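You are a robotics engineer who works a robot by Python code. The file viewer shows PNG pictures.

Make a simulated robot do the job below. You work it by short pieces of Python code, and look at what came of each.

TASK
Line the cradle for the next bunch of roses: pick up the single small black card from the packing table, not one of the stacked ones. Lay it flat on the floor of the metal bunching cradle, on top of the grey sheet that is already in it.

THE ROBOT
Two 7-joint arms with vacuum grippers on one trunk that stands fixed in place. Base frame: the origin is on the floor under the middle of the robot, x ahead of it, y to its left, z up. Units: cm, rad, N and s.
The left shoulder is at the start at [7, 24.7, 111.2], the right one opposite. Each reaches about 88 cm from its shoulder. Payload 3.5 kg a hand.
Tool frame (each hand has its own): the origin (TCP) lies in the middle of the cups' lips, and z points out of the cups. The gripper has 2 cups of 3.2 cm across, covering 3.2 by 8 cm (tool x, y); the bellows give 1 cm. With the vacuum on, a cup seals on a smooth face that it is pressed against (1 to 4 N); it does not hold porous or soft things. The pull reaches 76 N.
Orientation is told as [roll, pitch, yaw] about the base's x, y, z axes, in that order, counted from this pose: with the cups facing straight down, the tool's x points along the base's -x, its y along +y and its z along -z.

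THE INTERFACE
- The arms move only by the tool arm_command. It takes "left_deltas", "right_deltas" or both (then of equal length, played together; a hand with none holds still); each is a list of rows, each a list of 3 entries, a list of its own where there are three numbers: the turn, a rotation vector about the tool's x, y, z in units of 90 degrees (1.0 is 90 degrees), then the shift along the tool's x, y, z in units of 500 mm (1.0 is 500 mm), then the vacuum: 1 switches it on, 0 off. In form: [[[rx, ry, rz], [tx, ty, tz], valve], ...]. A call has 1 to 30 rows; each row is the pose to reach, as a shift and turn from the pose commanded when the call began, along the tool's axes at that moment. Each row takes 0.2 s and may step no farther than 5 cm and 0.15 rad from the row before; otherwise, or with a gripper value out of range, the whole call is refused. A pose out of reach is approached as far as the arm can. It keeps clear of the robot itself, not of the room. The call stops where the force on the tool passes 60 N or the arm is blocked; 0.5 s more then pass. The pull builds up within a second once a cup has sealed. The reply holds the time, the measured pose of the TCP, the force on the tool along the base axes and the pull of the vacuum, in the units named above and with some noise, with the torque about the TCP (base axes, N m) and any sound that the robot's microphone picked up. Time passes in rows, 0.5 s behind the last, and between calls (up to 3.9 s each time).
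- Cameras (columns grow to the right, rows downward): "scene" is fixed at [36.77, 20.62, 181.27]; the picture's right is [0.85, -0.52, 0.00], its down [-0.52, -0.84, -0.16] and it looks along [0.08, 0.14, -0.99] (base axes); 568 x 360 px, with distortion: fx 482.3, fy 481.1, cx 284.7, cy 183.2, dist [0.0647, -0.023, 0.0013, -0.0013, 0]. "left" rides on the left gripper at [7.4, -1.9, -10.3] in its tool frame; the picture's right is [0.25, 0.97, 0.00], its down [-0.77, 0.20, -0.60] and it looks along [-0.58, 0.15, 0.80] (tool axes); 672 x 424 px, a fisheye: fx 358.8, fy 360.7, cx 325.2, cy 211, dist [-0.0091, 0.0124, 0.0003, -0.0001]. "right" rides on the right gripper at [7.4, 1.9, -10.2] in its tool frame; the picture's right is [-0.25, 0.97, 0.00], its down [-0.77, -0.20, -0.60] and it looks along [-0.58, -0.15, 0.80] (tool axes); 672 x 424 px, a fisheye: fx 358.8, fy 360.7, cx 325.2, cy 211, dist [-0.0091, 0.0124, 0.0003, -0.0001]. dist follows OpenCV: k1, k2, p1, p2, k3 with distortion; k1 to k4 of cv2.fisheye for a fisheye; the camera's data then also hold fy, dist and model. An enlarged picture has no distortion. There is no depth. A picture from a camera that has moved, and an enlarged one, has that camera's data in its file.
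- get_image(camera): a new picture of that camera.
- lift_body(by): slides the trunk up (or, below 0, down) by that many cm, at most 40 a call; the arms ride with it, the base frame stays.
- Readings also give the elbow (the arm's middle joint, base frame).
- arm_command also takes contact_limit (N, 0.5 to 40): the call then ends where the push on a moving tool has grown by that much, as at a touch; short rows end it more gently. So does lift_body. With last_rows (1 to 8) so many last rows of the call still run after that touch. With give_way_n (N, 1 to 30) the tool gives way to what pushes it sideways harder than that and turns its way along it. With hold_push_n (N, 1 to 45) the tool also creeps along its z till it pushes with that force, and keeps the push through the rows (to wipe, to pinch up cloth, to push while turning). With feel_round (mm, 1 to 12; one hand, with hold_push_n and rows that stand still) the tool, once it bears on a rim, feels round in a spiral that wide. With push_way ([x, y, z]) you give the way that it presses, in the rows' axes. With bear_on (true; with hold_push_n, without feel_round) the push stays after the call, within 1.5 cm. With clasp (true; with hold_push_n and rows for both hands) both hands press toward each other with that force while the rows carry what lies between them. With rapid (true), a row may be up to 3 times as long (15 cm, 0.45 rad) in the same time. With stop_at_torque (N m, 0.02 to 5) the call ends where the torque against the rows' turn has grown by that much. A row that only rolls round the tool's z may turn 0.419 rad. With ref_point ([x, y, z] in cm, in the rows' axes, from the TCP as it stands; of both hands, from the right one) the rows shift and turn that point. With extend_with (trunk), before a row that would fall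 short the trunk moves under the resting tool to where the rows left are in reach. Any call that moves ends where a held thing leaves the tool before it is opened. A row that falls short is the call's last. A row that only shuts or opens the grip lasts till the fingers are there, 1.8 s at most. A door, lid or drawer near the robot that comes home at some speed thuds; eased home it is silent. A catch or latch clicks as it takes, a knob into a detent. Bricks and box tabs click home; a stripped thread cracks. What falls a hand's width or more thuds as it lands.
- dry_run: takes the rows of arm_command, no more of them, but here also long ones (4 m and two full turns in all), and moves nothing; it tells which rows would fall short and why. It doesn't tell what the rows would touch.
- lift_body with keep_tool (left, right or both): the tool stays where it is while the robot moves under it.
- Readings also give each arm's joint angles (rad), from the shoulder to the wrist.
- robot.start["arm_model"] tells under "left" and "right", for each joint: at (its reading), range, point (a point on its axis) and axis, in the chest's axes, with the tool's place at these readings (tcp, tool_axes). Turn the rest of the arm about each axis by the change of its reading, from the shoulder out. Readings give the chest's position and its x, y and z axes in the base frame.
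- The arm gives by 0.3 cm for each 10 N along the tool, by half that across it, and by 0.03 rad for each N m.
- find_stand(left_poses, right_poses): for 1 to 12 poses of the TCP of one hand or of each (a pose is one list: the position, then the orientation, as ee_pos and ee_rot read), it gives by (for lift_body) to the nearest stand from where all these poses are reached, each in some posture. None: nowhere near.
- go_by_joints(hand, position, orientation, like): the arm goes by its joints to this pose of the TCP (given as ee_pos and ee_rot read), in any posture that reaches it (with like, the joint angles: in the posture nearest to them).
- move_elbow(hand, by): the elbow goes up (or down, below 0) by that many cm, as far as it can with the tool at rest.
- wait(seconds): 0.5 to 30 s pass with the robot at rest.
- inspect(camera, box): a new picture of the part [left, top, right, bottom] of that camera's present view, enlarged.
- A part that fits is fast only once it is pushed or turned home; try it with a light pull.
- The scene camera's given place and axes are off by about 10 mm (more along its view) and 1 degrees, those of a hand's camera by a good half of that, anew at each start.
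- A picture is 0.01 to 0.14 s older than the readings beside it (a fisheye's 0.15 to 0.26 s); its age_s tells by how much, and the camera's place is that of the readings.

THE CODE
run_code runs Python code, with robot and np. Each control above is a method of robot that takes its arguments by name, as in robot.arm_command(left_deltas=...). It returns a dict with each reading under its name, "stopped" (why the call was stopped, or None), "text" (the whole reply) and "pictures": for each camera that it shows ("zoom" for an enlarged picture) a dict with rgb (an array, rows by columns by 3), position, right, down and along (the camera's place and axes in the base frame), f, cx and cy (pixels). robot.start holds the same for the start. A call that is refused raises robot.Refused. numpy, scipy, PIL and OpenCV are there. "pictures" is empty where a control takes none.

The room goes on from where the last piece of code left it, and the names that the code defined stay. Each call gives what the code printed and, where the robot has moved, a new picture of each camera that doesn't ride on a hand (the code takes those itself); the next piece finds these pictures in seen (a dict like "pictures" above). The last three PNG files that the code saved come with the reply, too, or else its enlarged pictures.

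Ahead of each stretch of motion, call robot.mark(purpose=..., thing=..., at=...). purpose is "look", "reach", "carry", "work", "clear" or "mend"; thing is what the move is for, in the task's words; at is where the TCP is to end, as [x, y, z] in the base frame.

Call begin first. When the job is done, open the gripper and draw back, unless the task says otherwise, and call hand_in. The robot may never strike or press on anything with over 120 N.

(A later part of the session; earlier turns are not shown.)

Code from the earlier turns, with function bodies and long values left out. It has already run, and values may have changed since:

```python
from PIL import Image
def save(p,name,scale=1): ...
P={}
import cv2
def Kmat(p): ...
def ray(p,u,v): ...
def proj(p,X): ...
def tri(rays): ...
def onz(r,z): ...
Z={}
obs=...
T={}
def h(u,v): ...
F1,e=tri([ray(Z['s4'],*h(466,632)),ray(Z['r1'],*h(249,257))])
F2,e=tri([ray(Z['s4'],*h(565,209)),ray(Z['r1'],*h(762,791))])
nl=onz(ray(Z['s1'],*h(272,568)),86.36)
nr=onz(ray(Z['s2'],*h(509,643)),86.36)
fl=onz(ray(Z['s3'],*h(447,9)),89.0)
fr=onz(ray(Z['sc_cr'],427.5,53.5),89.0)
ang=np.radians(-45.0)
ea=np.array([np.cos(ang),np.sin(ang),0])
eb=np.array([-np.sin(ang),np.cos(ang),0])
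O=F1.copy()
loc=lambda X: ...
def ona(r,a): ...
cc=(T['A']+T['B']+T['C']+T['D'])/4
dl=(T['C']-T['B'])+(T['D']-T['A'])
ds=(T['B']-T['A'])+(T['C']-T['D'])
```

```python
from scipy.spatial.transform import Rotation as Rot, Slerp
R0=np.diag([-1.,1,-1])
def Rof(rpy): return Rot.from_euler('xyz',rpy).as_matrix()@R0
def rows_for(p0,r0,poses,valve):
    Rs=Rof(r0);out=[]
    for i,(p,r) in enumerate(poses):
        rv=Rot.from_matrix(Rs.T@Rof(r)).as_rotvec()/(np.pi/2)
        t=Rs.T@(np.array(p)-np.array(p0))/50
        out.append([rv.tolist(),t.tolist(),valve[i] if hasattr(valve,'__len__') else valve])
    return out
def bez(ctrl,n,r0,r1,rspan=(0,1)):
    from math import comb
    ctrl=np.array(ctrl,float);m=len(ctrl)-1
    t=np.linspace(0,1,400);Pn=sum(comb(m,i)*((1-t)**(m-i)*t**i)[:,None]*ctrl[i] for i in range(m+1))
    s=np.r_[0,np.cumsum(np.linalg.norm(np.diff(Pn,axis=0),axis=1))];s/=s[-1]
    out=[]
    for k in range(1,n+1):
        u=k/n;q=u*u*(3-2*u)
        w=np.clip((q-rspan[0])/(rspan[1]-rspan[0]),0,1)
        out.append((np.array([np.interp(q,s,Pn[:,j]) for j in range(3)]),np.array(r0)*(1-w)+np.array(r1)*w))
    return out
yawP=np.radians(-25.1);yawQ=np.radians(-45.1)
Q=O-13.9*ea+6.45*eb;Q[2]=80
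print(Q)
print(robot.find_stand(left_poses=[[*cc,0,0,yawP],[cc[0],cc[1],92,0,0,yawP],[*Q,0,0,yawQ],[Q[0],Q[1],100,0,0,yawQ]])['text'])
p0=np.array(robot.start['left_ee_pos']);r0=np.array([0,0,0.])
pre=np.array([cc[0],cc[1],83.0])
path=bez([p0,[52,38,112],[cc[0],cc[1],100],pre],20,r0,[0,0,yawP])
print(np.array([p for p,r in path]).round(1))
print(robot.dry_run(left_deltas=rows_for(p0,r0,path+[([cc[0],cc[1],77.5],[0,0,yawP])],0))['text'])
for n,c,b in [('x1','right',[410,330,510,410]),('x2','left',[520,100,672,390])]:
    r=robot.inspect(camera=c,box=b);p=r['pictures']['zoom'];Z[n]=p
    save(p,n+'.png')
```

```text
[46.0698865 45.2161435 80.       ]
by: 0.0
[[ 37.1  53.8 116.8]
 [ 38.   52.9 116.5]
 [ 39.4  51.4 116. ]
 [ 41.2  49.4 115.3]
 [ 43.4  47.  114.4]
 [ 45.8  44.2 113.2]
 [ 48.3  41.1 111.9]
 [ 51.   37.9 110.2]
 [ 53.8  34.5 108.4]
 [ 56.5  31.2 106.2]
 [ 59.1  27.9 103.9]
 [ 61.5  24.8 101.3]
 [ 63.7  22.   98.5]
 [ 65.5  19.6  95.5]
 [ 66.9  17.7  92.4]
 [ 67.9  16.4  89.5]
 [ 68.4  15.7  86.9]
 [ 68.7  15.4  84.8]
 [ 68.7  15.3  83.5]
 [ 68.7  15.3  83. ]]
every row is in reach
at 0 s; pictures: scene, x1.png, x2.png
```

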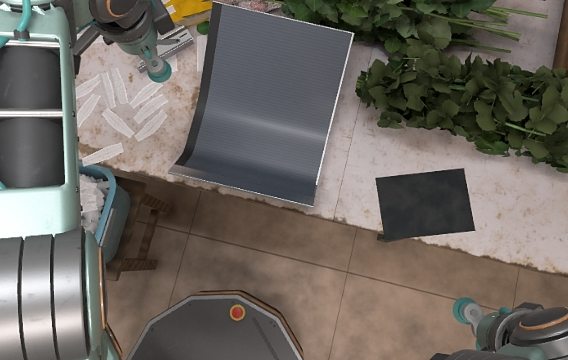

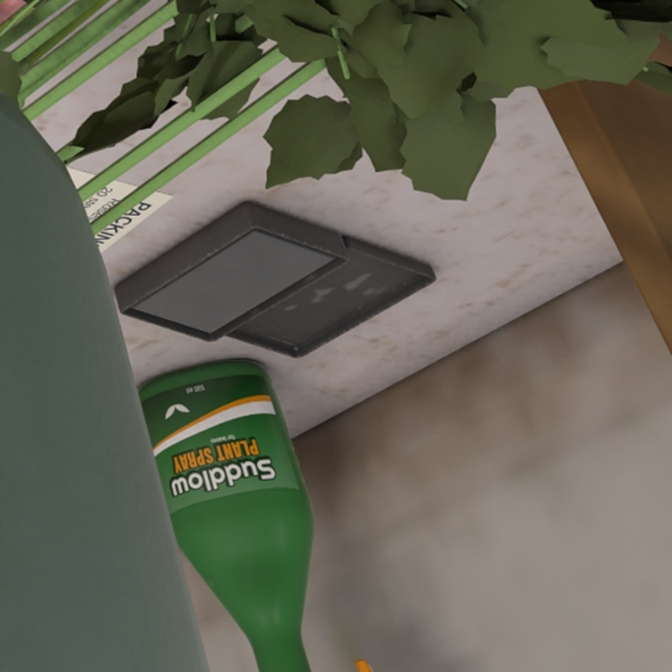

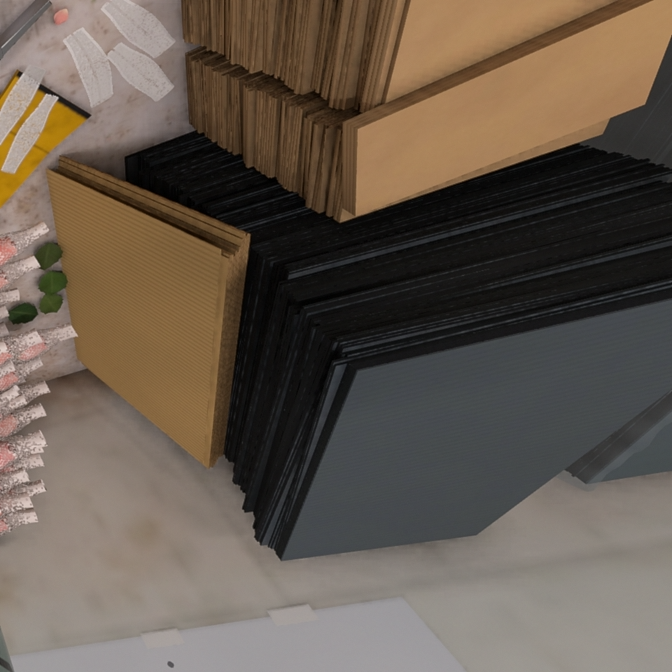

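```python
pre=np.array([cc[0],cc[1],80.5])
robot.mark(purpose='reach',thing='single small black card',at=[float(cc[0]),float(cc[1]),78.2])
path=bez([p0,[52,38,112],[cc[0],cc[1],100],pre],21,r0,[0,0,yawP],(0,0.9))
r=robot.arm_command(left_deltas=rows_for(p0,r0,path,0));print(r['text'])
cmd=(pre.copy(),np.array([0,0,yawP]))
p=robot.get_image(camera='left')['pictures']['left'];P['l_pre']=p
im=cv2.resize(p['rgb'],None,fx=2,fy=2,interpolation=cv2.INTER_CUBIC)
for k in 'ABCD':
    u,v=proj(p,T[k])[0];cv2.circle(im,(int(u*2),int(v*2)),6,(255,0,0),1)
Image.fromarray(im).save('l_pre.png')
```

```text
time: 4.7
left_ee_pos: [68.64, 15.32, 80.39]
left_ee_rot: [0.001, 0.002, -0.439]
left_wrist_force: [0.4, 0.3, -0.1]
left_torque: [-0.01, 0.03, 0.04]
left_pull: 0.0
left_joint angles: [1.833, -0.246, -0.316, 0.944, -0.553, -0.82, 0.138]
left_elbow: [41.41, 16.86, 117.42]
right_ee_pos: [54.24, 1.35, 117.26]
right_ee_rot: [0.0, 0.0, 0.001]
right_wrist_force: [-0.1, 0.1, 0.6]
right_torque: [0.02, 0.02, -0.01]
right_pull: 0.1
right_joint angles: [2.585, -0.241, 0.684, 1.147, 0.859, -1.337, -0.145]
right_elbow: [27.41, -14.13, 139.11]
left joints allow a turn about the tool's z of: [4.014, -4.538]
trunk travel left (down, up): [-60.8, 23.2]
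chest position: [0.09, -0.0, 111.21]
chest axes: [[1.0, 0.0, -0.0002], [0.0, 1.0, -0.0001], [0.0002, 0.0001, 1.0]]
at 5 s; pictures: scene, l_pre.png
```

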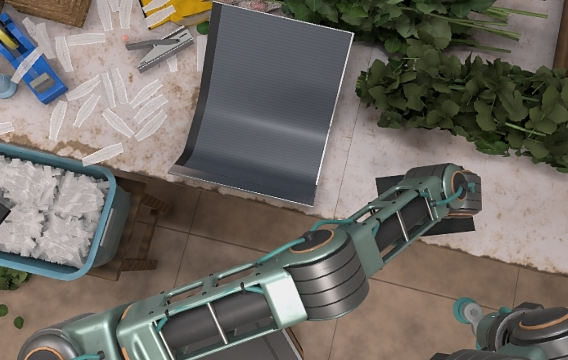

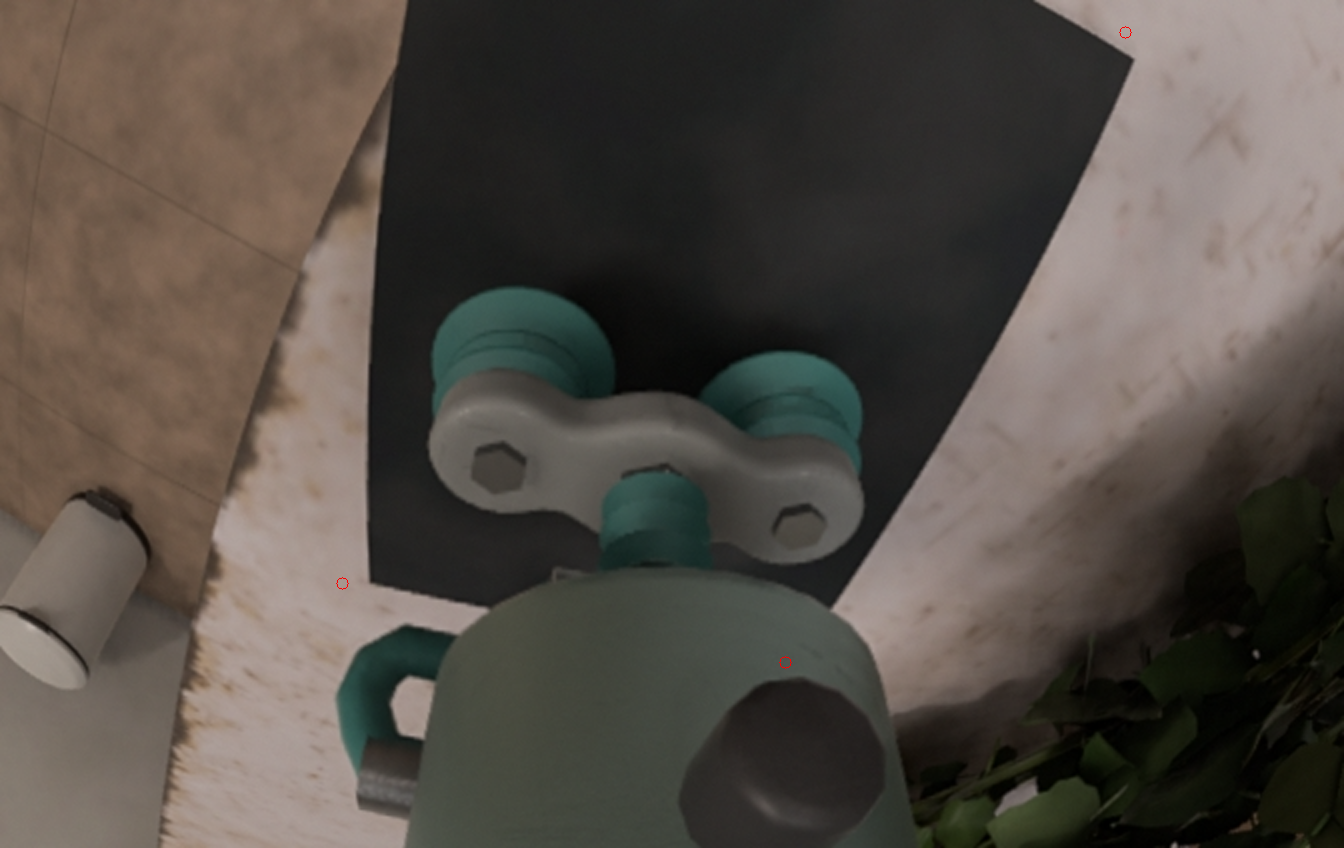

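```python
p=P['l_pre']
for z in (77.6,77.9,78.2,78.5,78.8):
    B=onz(ray(p,*h(1134,59)),z);D=onz(ray(p,*h(370,582)),z)
    e1=onz(ray(p,*h(833,606)),z);e2=onz(ray(p,*h(408,2)),z)
    print(z,B.round(2),D.round(2),np.linalg.norm(B-D).round(2),((B+D)/2).round(2),np.degrees(np.arctan2(*(e1-B)[[1,0]])).round(2),np.degrees(np.arctan2(*(D-e2)[[1,0]])).round(2))
print(np.hypot(19,13.55))
```

```text
77.6 [63.61 26.17 77.6 ] [75.16  5.5  77.6 ] 23.68 [69.39 15.84 77.6 ] -25.54 -25.51
77.9 [63.56 25.96 77.9 ] [74.84  5.76 77.9 ] 23.14 [69.2  15.86 77.9 ] -25.54 -25.51
78.2 [63.5  25.74 78.2 ] [74.52  6.01 78.2 ] 22.6 [69.01 15.87 78.2 ] -25.54 -25.51
78.5 [63.44 25.52 78.5 ] [74.19  6.27 78.5 ] 22.05 [68.82 15.89 78.5 ] -25.54 -25.51
78.8 [63.38 25.3  78.8 ] [73.87  6.52 78.8 ] 21.51 [68.63 15.91 78.8 ] -25.54 -25.51
23.336719992321115
at 5 s; pictures: none, as the robot has not moved
```

```python
yawP=np.radians(-25.5)
g=np.array([69.2,15.8,77.8])
robot.mark(purpose='reach',thing='single small black card',at=g.tolist())
zs=[80.05,79.6,79.15,78.7,78.35,78.1,77.85,77.6,77.35,77.1,76.85]
path=[]
for i,z in enumerate(zs):
    w=min(1,(i+1)/3)
    xy=cmd[0][:2]*(1-w)+g[:2]*w
    path.append(([xy[0],xy[1],z],cmd[1]*(1-w)+np.array([0,0,yawP])*w))
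r=robot.arm_command(left_deltas=rows_for(*cmd,path,[0,0,0]+[1]*(len(zs)-3)),contact_limit=4);print(r['text'])
p=robot.get_image(camera='left')['pictures']['left'];P['l_g']=p;save(p,'l_g.png',2)
last=r
```

```text
time: 6.9
left_ee_pos: [69.15, 15.84, 78.2]
left_ee_rot: [-0.001, 0.002, -0.439]
left_wrist_force: [0.8, 0.6, -0.9]
left_torque: [0.0, 0.01, 0.01]
left_pull: 15.3
left_joint angles: [1.765, -0.225, -0.314, 0.874, -0.532, -0.826, 0.126]
left_elbow: [42.23, 17.55, 115.24]
right_ee_pos: [54.22, 1.34, 117.26]
right_ee_rot: [0.002, 0.0, 0.001]
right_wrist_force: [0.3, 0.0, -0.4]
right_torque: [0.01, 0.02, -0.01]
right_pull: 0.1
right_joint angles: [2.585, -0.241, 0.684, 1.147, 0.859, -1.337, -0.145]
right_elbow: [27.41, -14.13, 139.11]
left joints allow a turn about the tool's z of: [3.84, -4.363]
trunk travel left (down, up): [-60.8, 23.2]
chest position: [0.08, -0.01, 111.2]
chest axes: [[1.0, 0.0, 0.0], [0.0, 1.0, 0.0], [0.0, 0.0, 1.0]]
stopped in row 9 (left hand): the force on the tool changed by as much as was asked; the commanded pose now lies on the row's line, as far along as the tool got
at 7 s; pictures: scene, l_g.png
```

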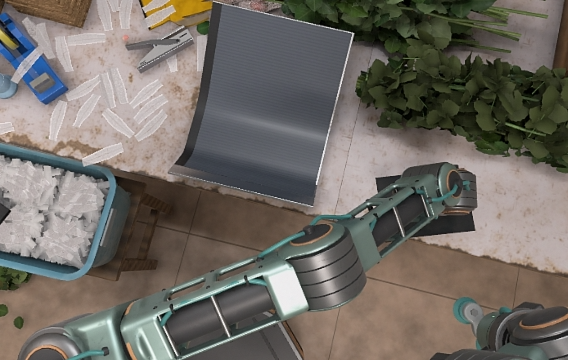

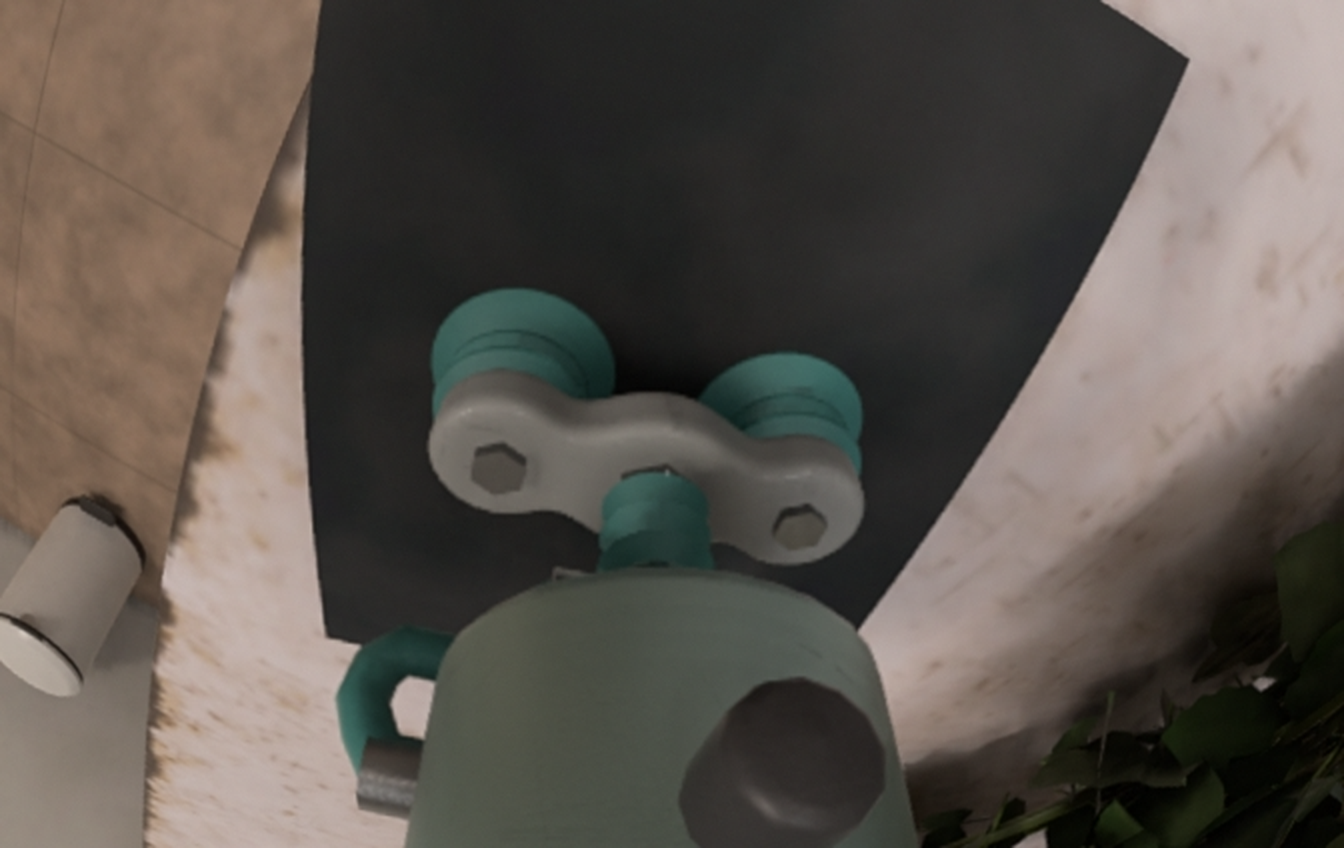

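```python
r=robot.wait(seconds=0.5);print(r['text'][:330]);last=r
s=np.array(r['left_ee_pos']);rs=np.array([0,0,r['left_ee_rot'][2]])
Qh=np.array([Q[0],Q[1],84.0])
path=bez([s,[s[0],s[1],95],[60,27,98],[Q[0]+1,Q[1]-1,97],Qh],22,rs,[0,0,yawQ],(0.1,0.8))
for pp,rr in path:
    R=Rof(rr);cs=np.array([loc(pp+R@np.array([sx*9.5,sy*6.8,0])) for sx in(-1,1) for sy in(-1,1)])
    print(pp.round(1),'a',cs[:,0].min().round(1),cs[:,0].max().round(1),'b',cs[:,1].min().round(1),cs[:,1].max().round(1))
print(robot.dry_run(left_deltas=rows_for(s,rs,path,1))['text'])
for uv in [(378,123),(357,92),(410,128),(480,150)]: print(loc(onz(ray(P['scene'],*uv),83)).round(1))
```

```text
time: 7.4
left_ee_pos: [69.16, 15.84, 78.2]
left_ee_rot: [-0.001, 0.002, -0.439]
left_wrist_force: [0.2, -0.5, 0.0]
left_mean force: [-0.23, 0.38, 0.54]
left_torque: [-0.03, -0.03, -0.03]
left_pull: 15.0
left_joint angles: [1.765, -0.225, -0.314, 0.874, -0.532, -0.826, 0.126]
left_elbow: [42.23, 17.55, 115.24]
right_ee_pos: [54.
[69.2 15.8 78.5] a 12.0 34.4 b -7.6 11.6
[69.1 15.9 79.4] a 11.9 34.4 b -7.6 11.6
[69.1 16.  80.8] a 11.8 34.3 b -7.6 11.6
[68.9 16.2 82.7] a 11.5 34.0 b -7.6 11.7
[68.5 16.7 84.9] a 10.9 33.3 b -7.4 11.6
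[67.7 17.6 87.3] a 9.8 32.0 b -7.1 11.6
[66.6 19.  89.6] a 8.1 30.1 b -6.7 11.6
[65.  21.  91.7] a 5.8 27.5 b -6.2 11.6
[63.2 23.3 93.2] a 3.0 24.4 b -5.6 11.7
[61.1 25.9 94.3] a -0.2 21.0 b -4.9 11.9
[59.  28.7 94.9] a -3.5 17.3 b -4.2 12.0
[56.8 31.5 95. ] a -6.8 13.6 b -3.5 12.1
[54.7 34.2 94.7] a -10.0 10.0 b -2.8 12.3
[52.6 36.8 94.1] a -13.1 6.5 b -2.1 12.4
[50.8 39.2 93.1] a -15.9 3.3 b -1.4 12.5
[49.2 41.3 91.7] a -18.4 0.6 b -0.9 12.7
[47.9 42.9 90. ] a -20.5 -1.5 b -0.7 12.9
[47.  44.1 88.3] a -21.9 -2.9 b -0.5 13.1
[46.5 44.7 86.6] a -22.8 -3.8 b -0.4 13.2
[46.2 45.1 85.2] a -23.2 -4.2 b -0.4 13.3
[46.1 45.2 84.3] a -23.4 -4.3 b -0.4 13.3
[46.1 45.2 84. ] a -23.4 -4.4 b -0.4 13.3
every row is in reach
[ 9.3 15.  83. ]
[ 3.6 20.6 83. ]
[16.  15.4 83. ]
[30.9 14.1 83. ]
at 7 s; pictures: scene
```

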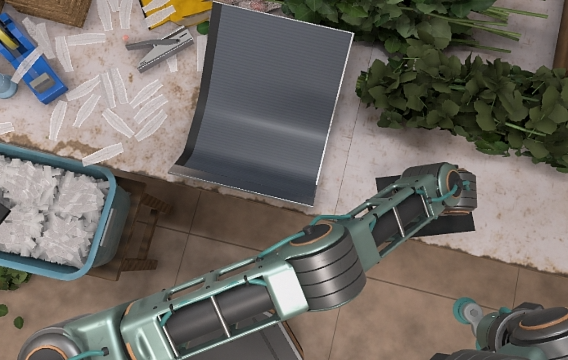

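```python
yawQ=np.radians(-45.15)+(rs[2]-np.radians(-25.5))
Qh=np.array([Q[0],Q[1],83.0])
robot.mark(purpose='carry',thing='single small black card',at=[float(Q[0]),float(Q[1]),80.0])
path=bez([s,[s[0],s[1],92],[60,26.5,94.5],[Q[0]+1,Q[1]-1,93.5],Qh],21,rs,[0,0,yawQ],(0.08,0.75))
print(np.array([p for p,_ in path]).round(1)[:,2])
r=robot.arm_command(left_deltas=rows_for(s,rs,path,1));print(r['text']);last=r
cmd=(Qh.copy(),np.array([0,0,yawQ]))
p=robot.get_image(camera='left')['pictures']['left'];P['l_h']=p;save(p,'l_h.png',2)
p=robot.inspect(camera='right',box=[510,0,672,160])['pictures']['zoom'];Z['r_h']=p;save(p,'r_h.png',2)
p=robot.inspect(camera='scene',box=[160,70,360,215])['pictures']['zoom'];Z['s_h']=p;save(p,'s_h.png',2)
```

```text
[78.5 79.4 80.9 82.7 84.9 86.9 88.8 90.2 91.2 91.7 92.  91.9 91.5 90.8
 89.8 88.5 87.  85.5 84.2 83.3 83. ]
time: 12.0
left_ee_pos: [46.21, 45.42, 82.81]
left_ee_rot: [0.0, -0.001, -0.783]
left_wrist_force: [0.3, -0.2, -0.6]
left_torque: [0.01, 0.02, -0.01]
left_pull: 15.0
left_joint angles: [2.056, -0.03, -0.843, 1.866, -0.773, -0.281, -0.981]
left_elbow: [39.55, 25.78, 126.29]
right_ee_pos: [54.23, 1.35, 117.26]
right_ee_rot: [0.0, 0.0, 0.001]
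right_wrist_force: [0.3, 0.1, 0.9]
right_torque: [0.04, -0.01, 0.02]
right_pull: 0.1
right_joint angles: [2.585, -0.241, 0.684, 1.147, 0.859, -1.335, -0.145]
right_elbow: [27.41, -14.13, 139.11]
left joints allow a turn about the tool's z of: [2.094, -4.363]
trunk travel left (down, up): [-60.8, 23.2]
chest position: [0.09, -0.0, 111.21]
chest axes: [[1.0, 0.0, -0.0002], [0.0, 1.0, -0.0001], [0.0002, 0.0001, 1.0]]
at 12 s; pictures: scene, l_h.png, r_h.png, s_h.png
```

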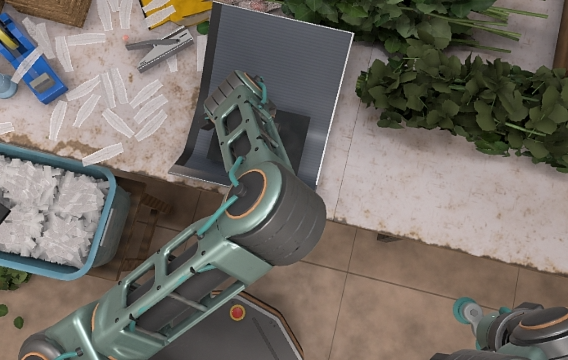

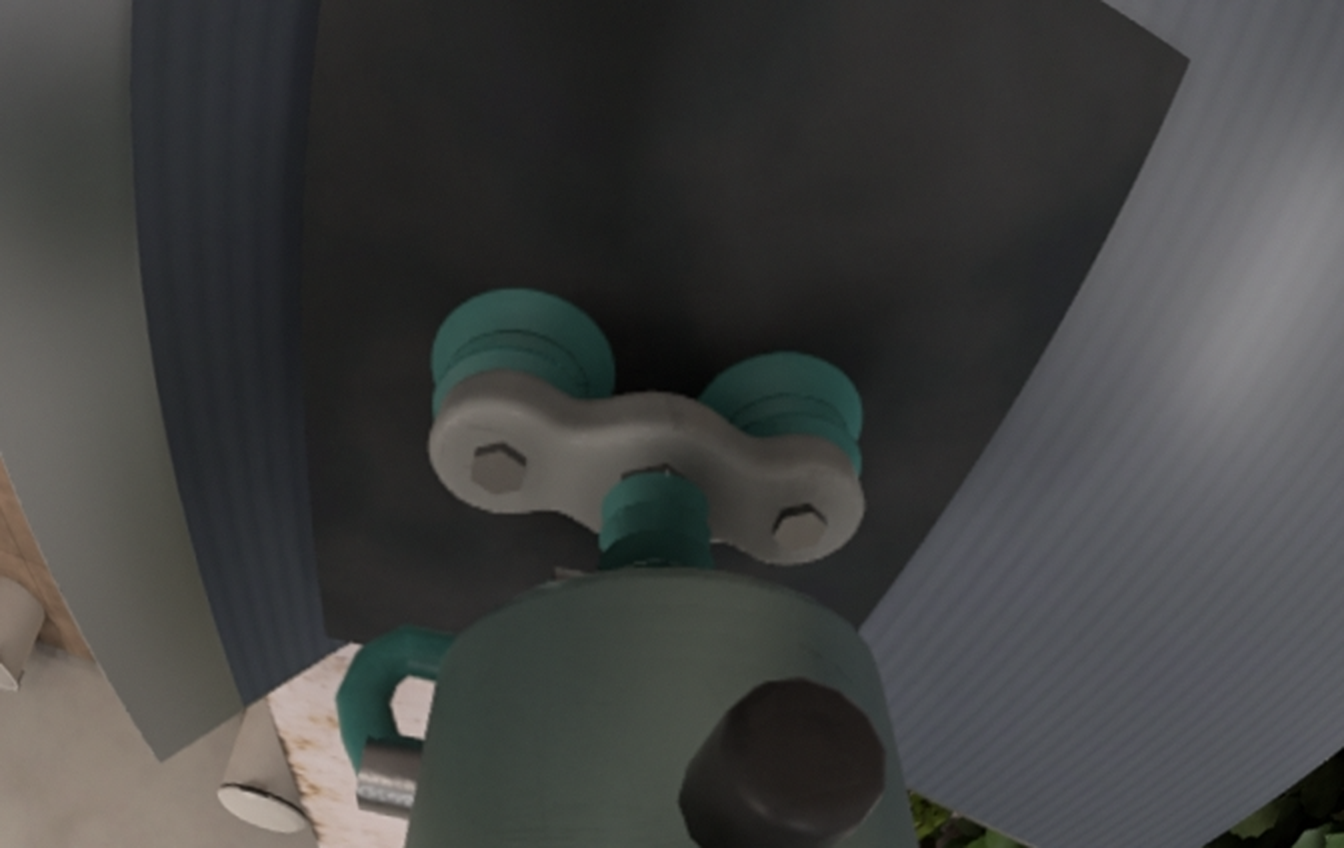

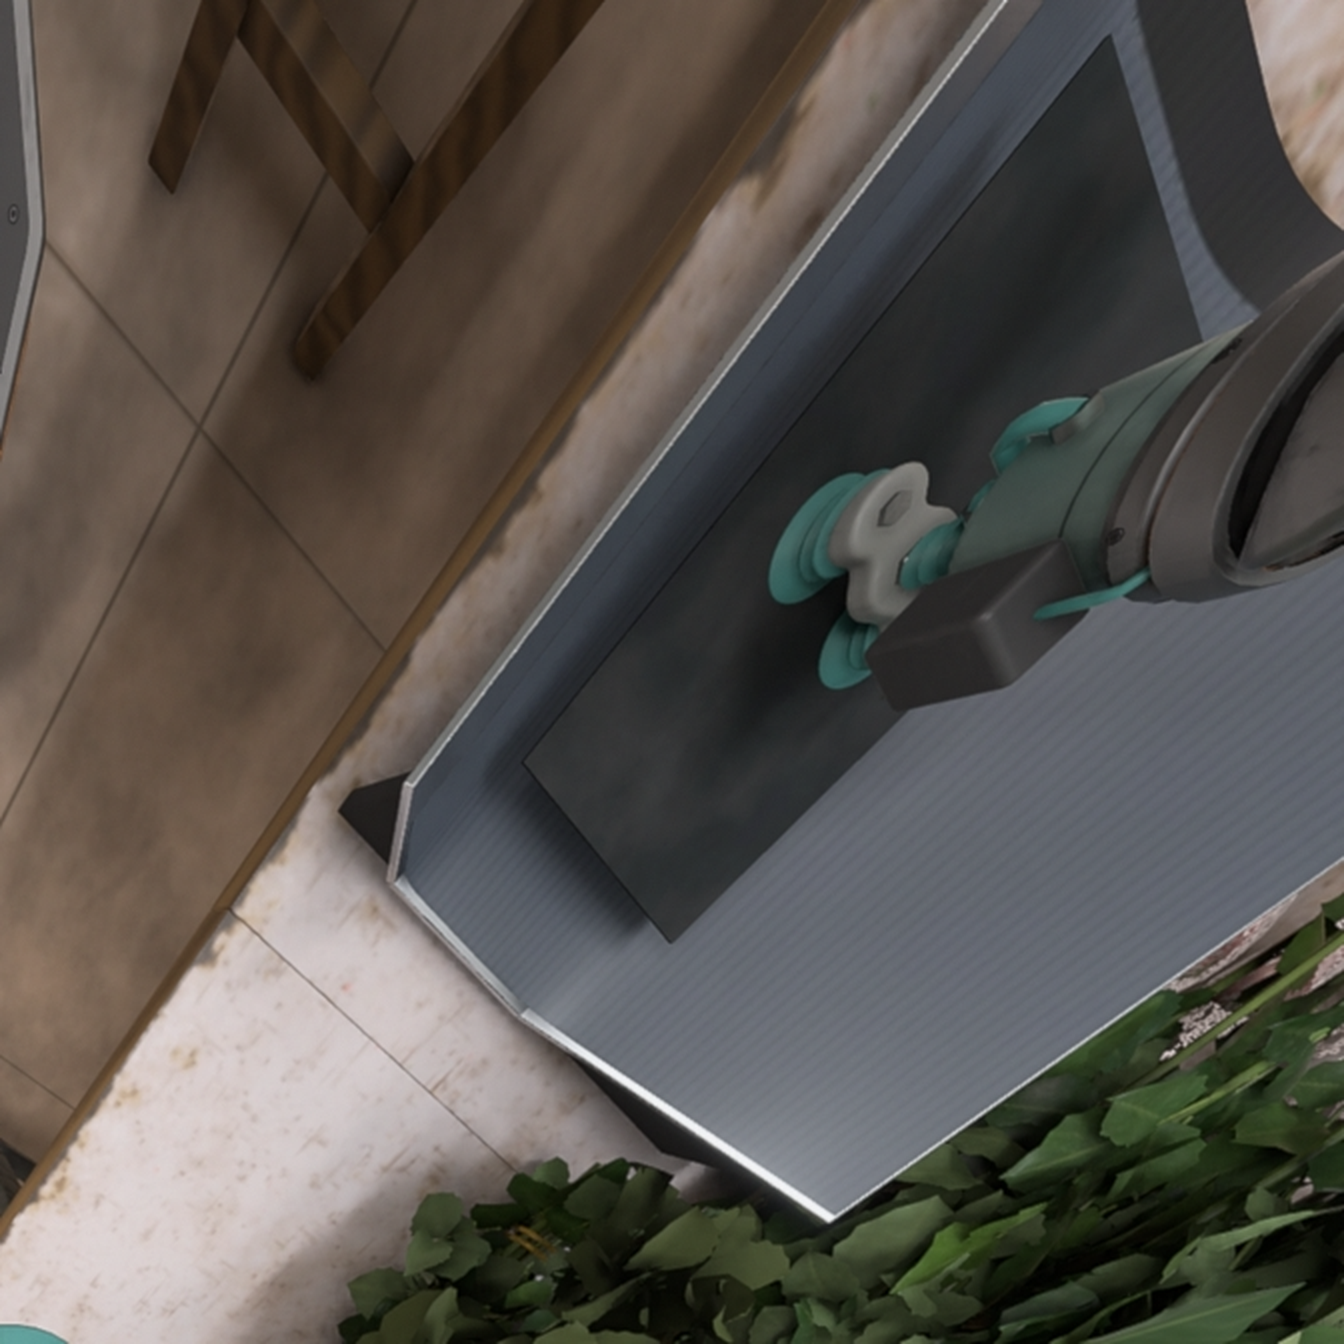

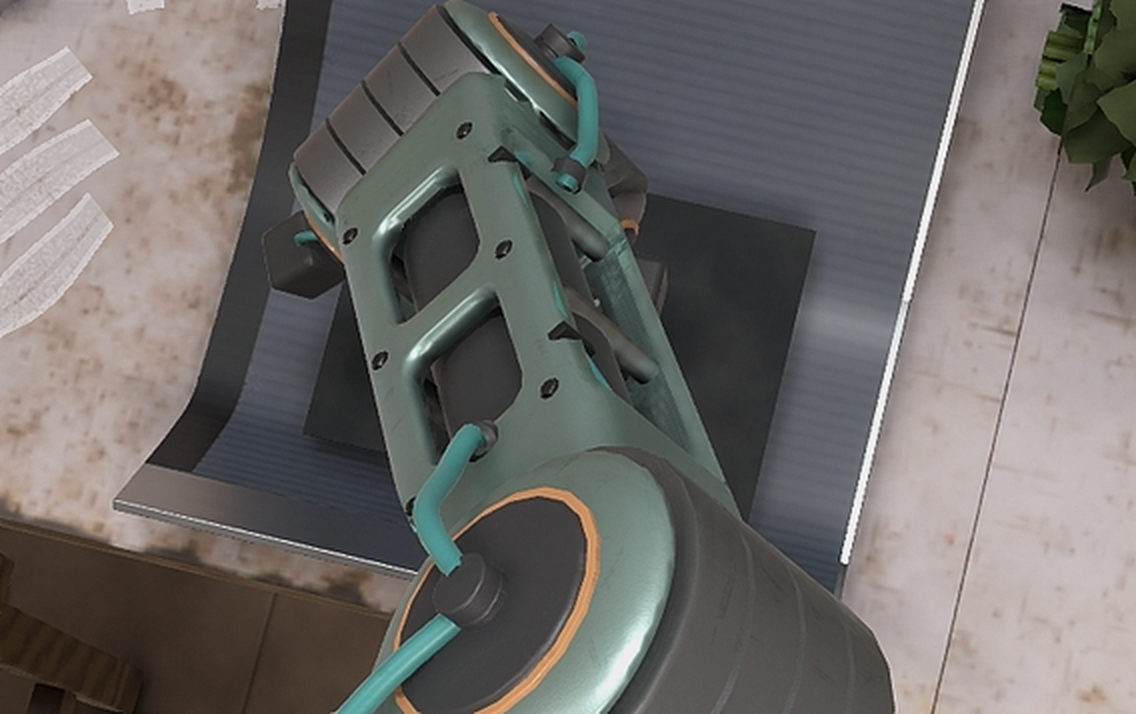

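```python
A,e=tri([ray(Z['s_h'],*h(303,432)),ray(Z['r_h'],*h(1111,34))]);print('A',loc(A).round(2),e)
C,e=tri([ray(Z['s_h'],*h(815,232)),ray(Z['r_h'],*h(673,943))]);print('C',loc(C).round(2),e)
zc=(A[2]+C[2])/2
for n,uv in [('A',(1111,34)),('D',(524,762)),('C',(673,943))]: print('r',n,loc(onz(ray(Z['r_h'],*h(*uv)),zc)).round(2))
for n,uv in [('A',(303,432)),('C',(815,232)),('far edge',(648,194)),('right edge',(750,520)),('left edge',(342,284))]: print('s',n,loc(onz(ray(Z['s_h'],*h(*uv)),zc)).round(2))
print('centre',loc((A+C)/2).round(2),'tcp',loc(np.array(last['left_ee_pos'])).round(2))
p=P['l_h']
for n,uv,z in [('B',(1190,60),82.6),('D',(327,637),82.6),('e',(320,2),82.6),('e',(862,630),82.6),('rim',(161,762),86.2),('rim',(2,452),86.2),('sheet',(246,707),83.7),('sheet',(133,2),83.7)]:
    print('l',n,loc(onz(ray(p,*h(*uv)),z)).round(2))
```

```text
A [-23.91  -0.51  82.65] [0.11, 0.11]
C [-4.69 13.07 82.88] [0.17, 0.17]
r A [-23.77  -0.46  82.77]
r D [-4.56 -0.3  82.77]
r C [-4.63 13.3  82.77]
s A [-23.93  -0.62  82.77]
s C [-4.82 12.98 82.77]
s far edge [-12.19  12.96  82.77]
s right edge [-4.65  0.11 82.77]
s left edge [-23.98   6.02  82.77]
centre [-14.3    6.28  82.77] tcp [-13.95   6.69  82.81]
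l B [-23.45  13.42  82.6 ]
l D [-4.43e+00 -7.00e-02  8.26e+01]
l e [-2.001e+01 -6.000e-02  8.260e+01]
l e [-8.78 13.49 82.6 ]
l rim [-0.29 -5.09 86.2 ]
l rim [-12.86  -5.05  86.2 ]
l sheet [-0.83 -2.85 83.7 ]
l sheet [-20.02  -2.76  83.7 ]
at 12 s; pictures: none, as the robot has not moved
```

```python
tgt=cmd[0]+0.2*eb+0.2*ea
robot.mark(purpose='carry',thing='single small black card',at=[float(tgt[0]),float(tgt[1]),79.9])
zs=[82.55,82.1,81.65,81.2,80.8,80.5,80.25,80.05,79.85,79.65,79.45,79.25,79.05,78.85,78.65]
path=[]
for i,z in enumerate(zs):
    w=min(1,(i+1)/4);xy=cmd[0][:2]*(1-w)+tgt[:2]*w
    path.append(([xy[0],xy[1],z],cmd[1]))
r=robot.arm_command(left_deltas=rows_for(*cmd,path,1),contact_limit=3);print(r['text']);last=r
p=robot.get_image(camera='left')['pictures']['left'];P['l_d']=p;save(p,'l_d.png',2)
p=robot.inspect(camera='right',box=[510,0,672,160])['pictures']['zoom'];Z['r_d']=p;save(p,'r_d.png',2)
```

```text
time: 14.6
left_ee_pos: [46.59, 45.24, 80.16]
left_ee_rot: [-0.002, -0.001, -0.783]
left_wrist_force: [1.3, 1.3, 0.0]
left_torque: [-0.01, 0.02, 0.01]
left_pull: 15.5
left_joint angles: [1.988, -0.021, -0.822, 1.829, -0.77, -0.236, -0.955]
left_elbow: [40.55, 26.1, 123.6]
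right_ee_pos: [54.24, 1.35, 117.26]
right_ee_rot: [0.0, 0.0, 0.001]
right_wrist_force: [-0.6, -0.2, 0.3]
right_torque: [-0.01, 0.01, -0.01]
right_pull: 0.1
right_joint angles: [2.585, -0.241, 0.684, 1.147, 0.859, -1.337, -0.145]
right_elbow: [27.41, -14.13, 139.11]
left joints allow a turn about the tool's z of: [2.269, -4.363]
trunk travel left (down, up): [-60.8, 23.2]
chest position: [0.09, -0.0, 111.19]
chest axes: [[1.0, 0.0, -0.0002], [0.0, 1.0, -0.0001], [0.0002, 0.0001, 1.0]]
stopped in row 10 (left hand): the force on the tool changed by as much as was asked; the commanded pose now lies on the row's line, as far along as the tool got
at 15 s; pictures: scene, l_d.png, r_d.png
```

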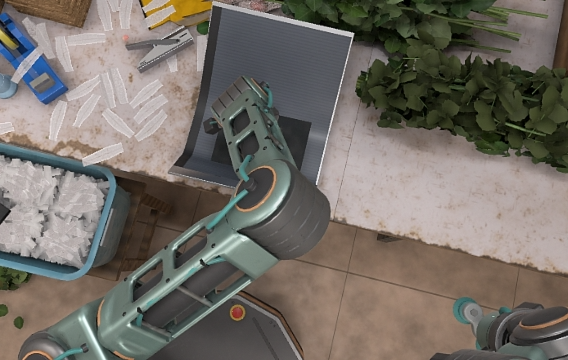

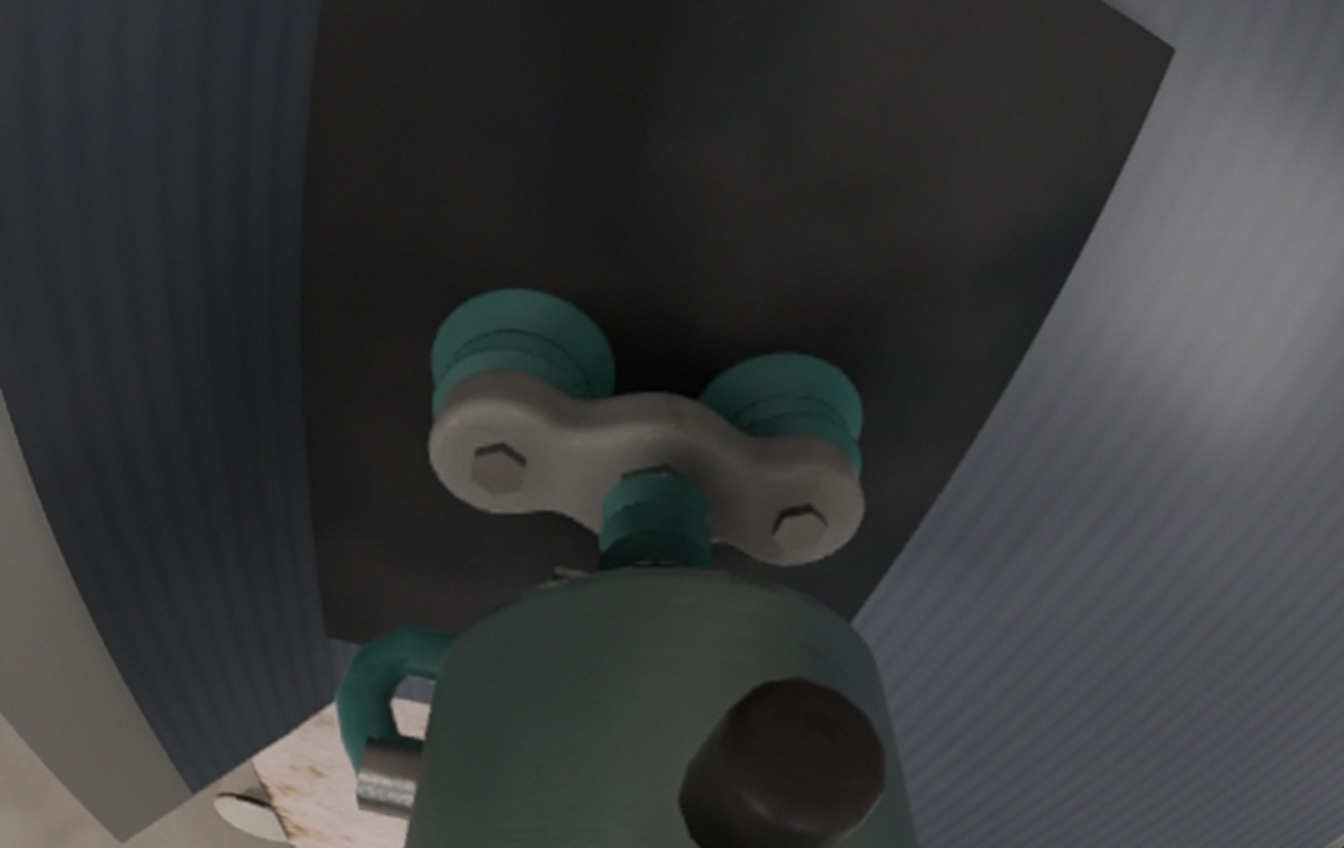

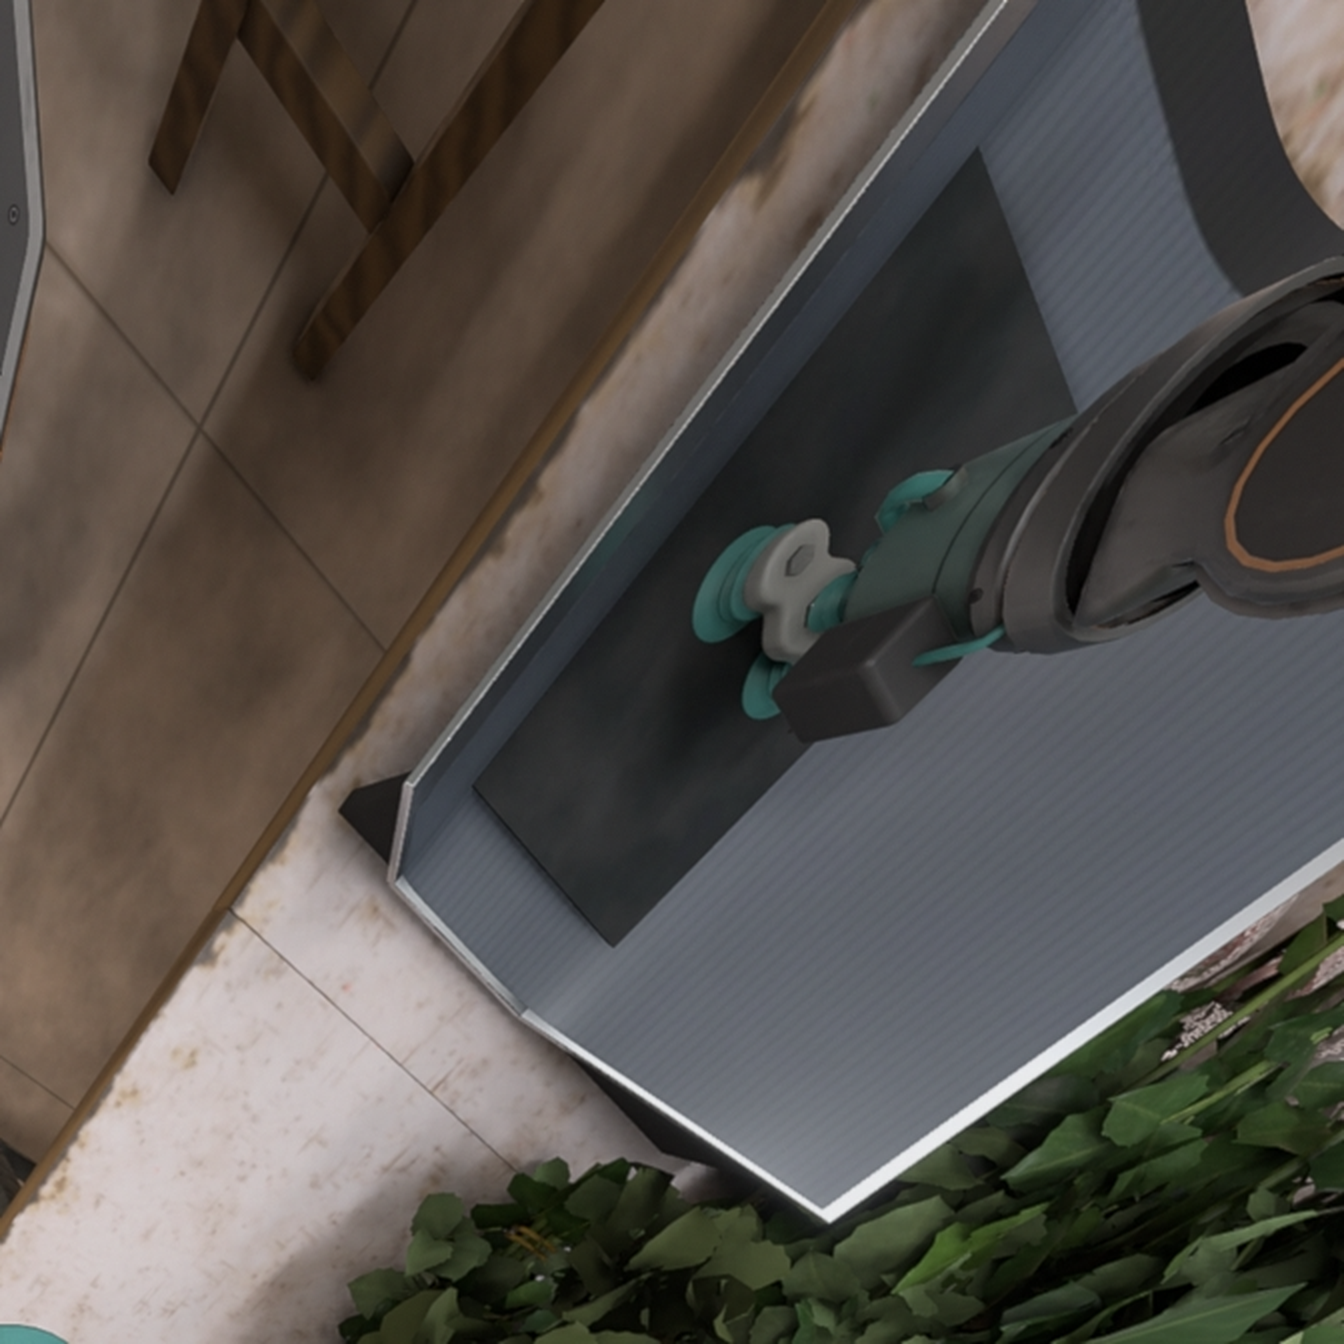

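```python
p=robot.inspect(camera='right',box=[520,0,620,70])['pictures']['zoom'];Z['r1b']=p;save(p,'r1b.png',2)
p=robot.inspect(camera='scene',box=[150,0,380,220])['pictures']['zoom'];Z['s_d']=p;save(p,'s_d.png',2)
p=robot.inspect(camera='scene',box=[160,100,250,190])['pictures']['zoom'];Z['s1b']=p;save(p,'s1b.png',2)
```

```text
at 15 s; pictures: r1b.png, s_d.png, s1b.png
```

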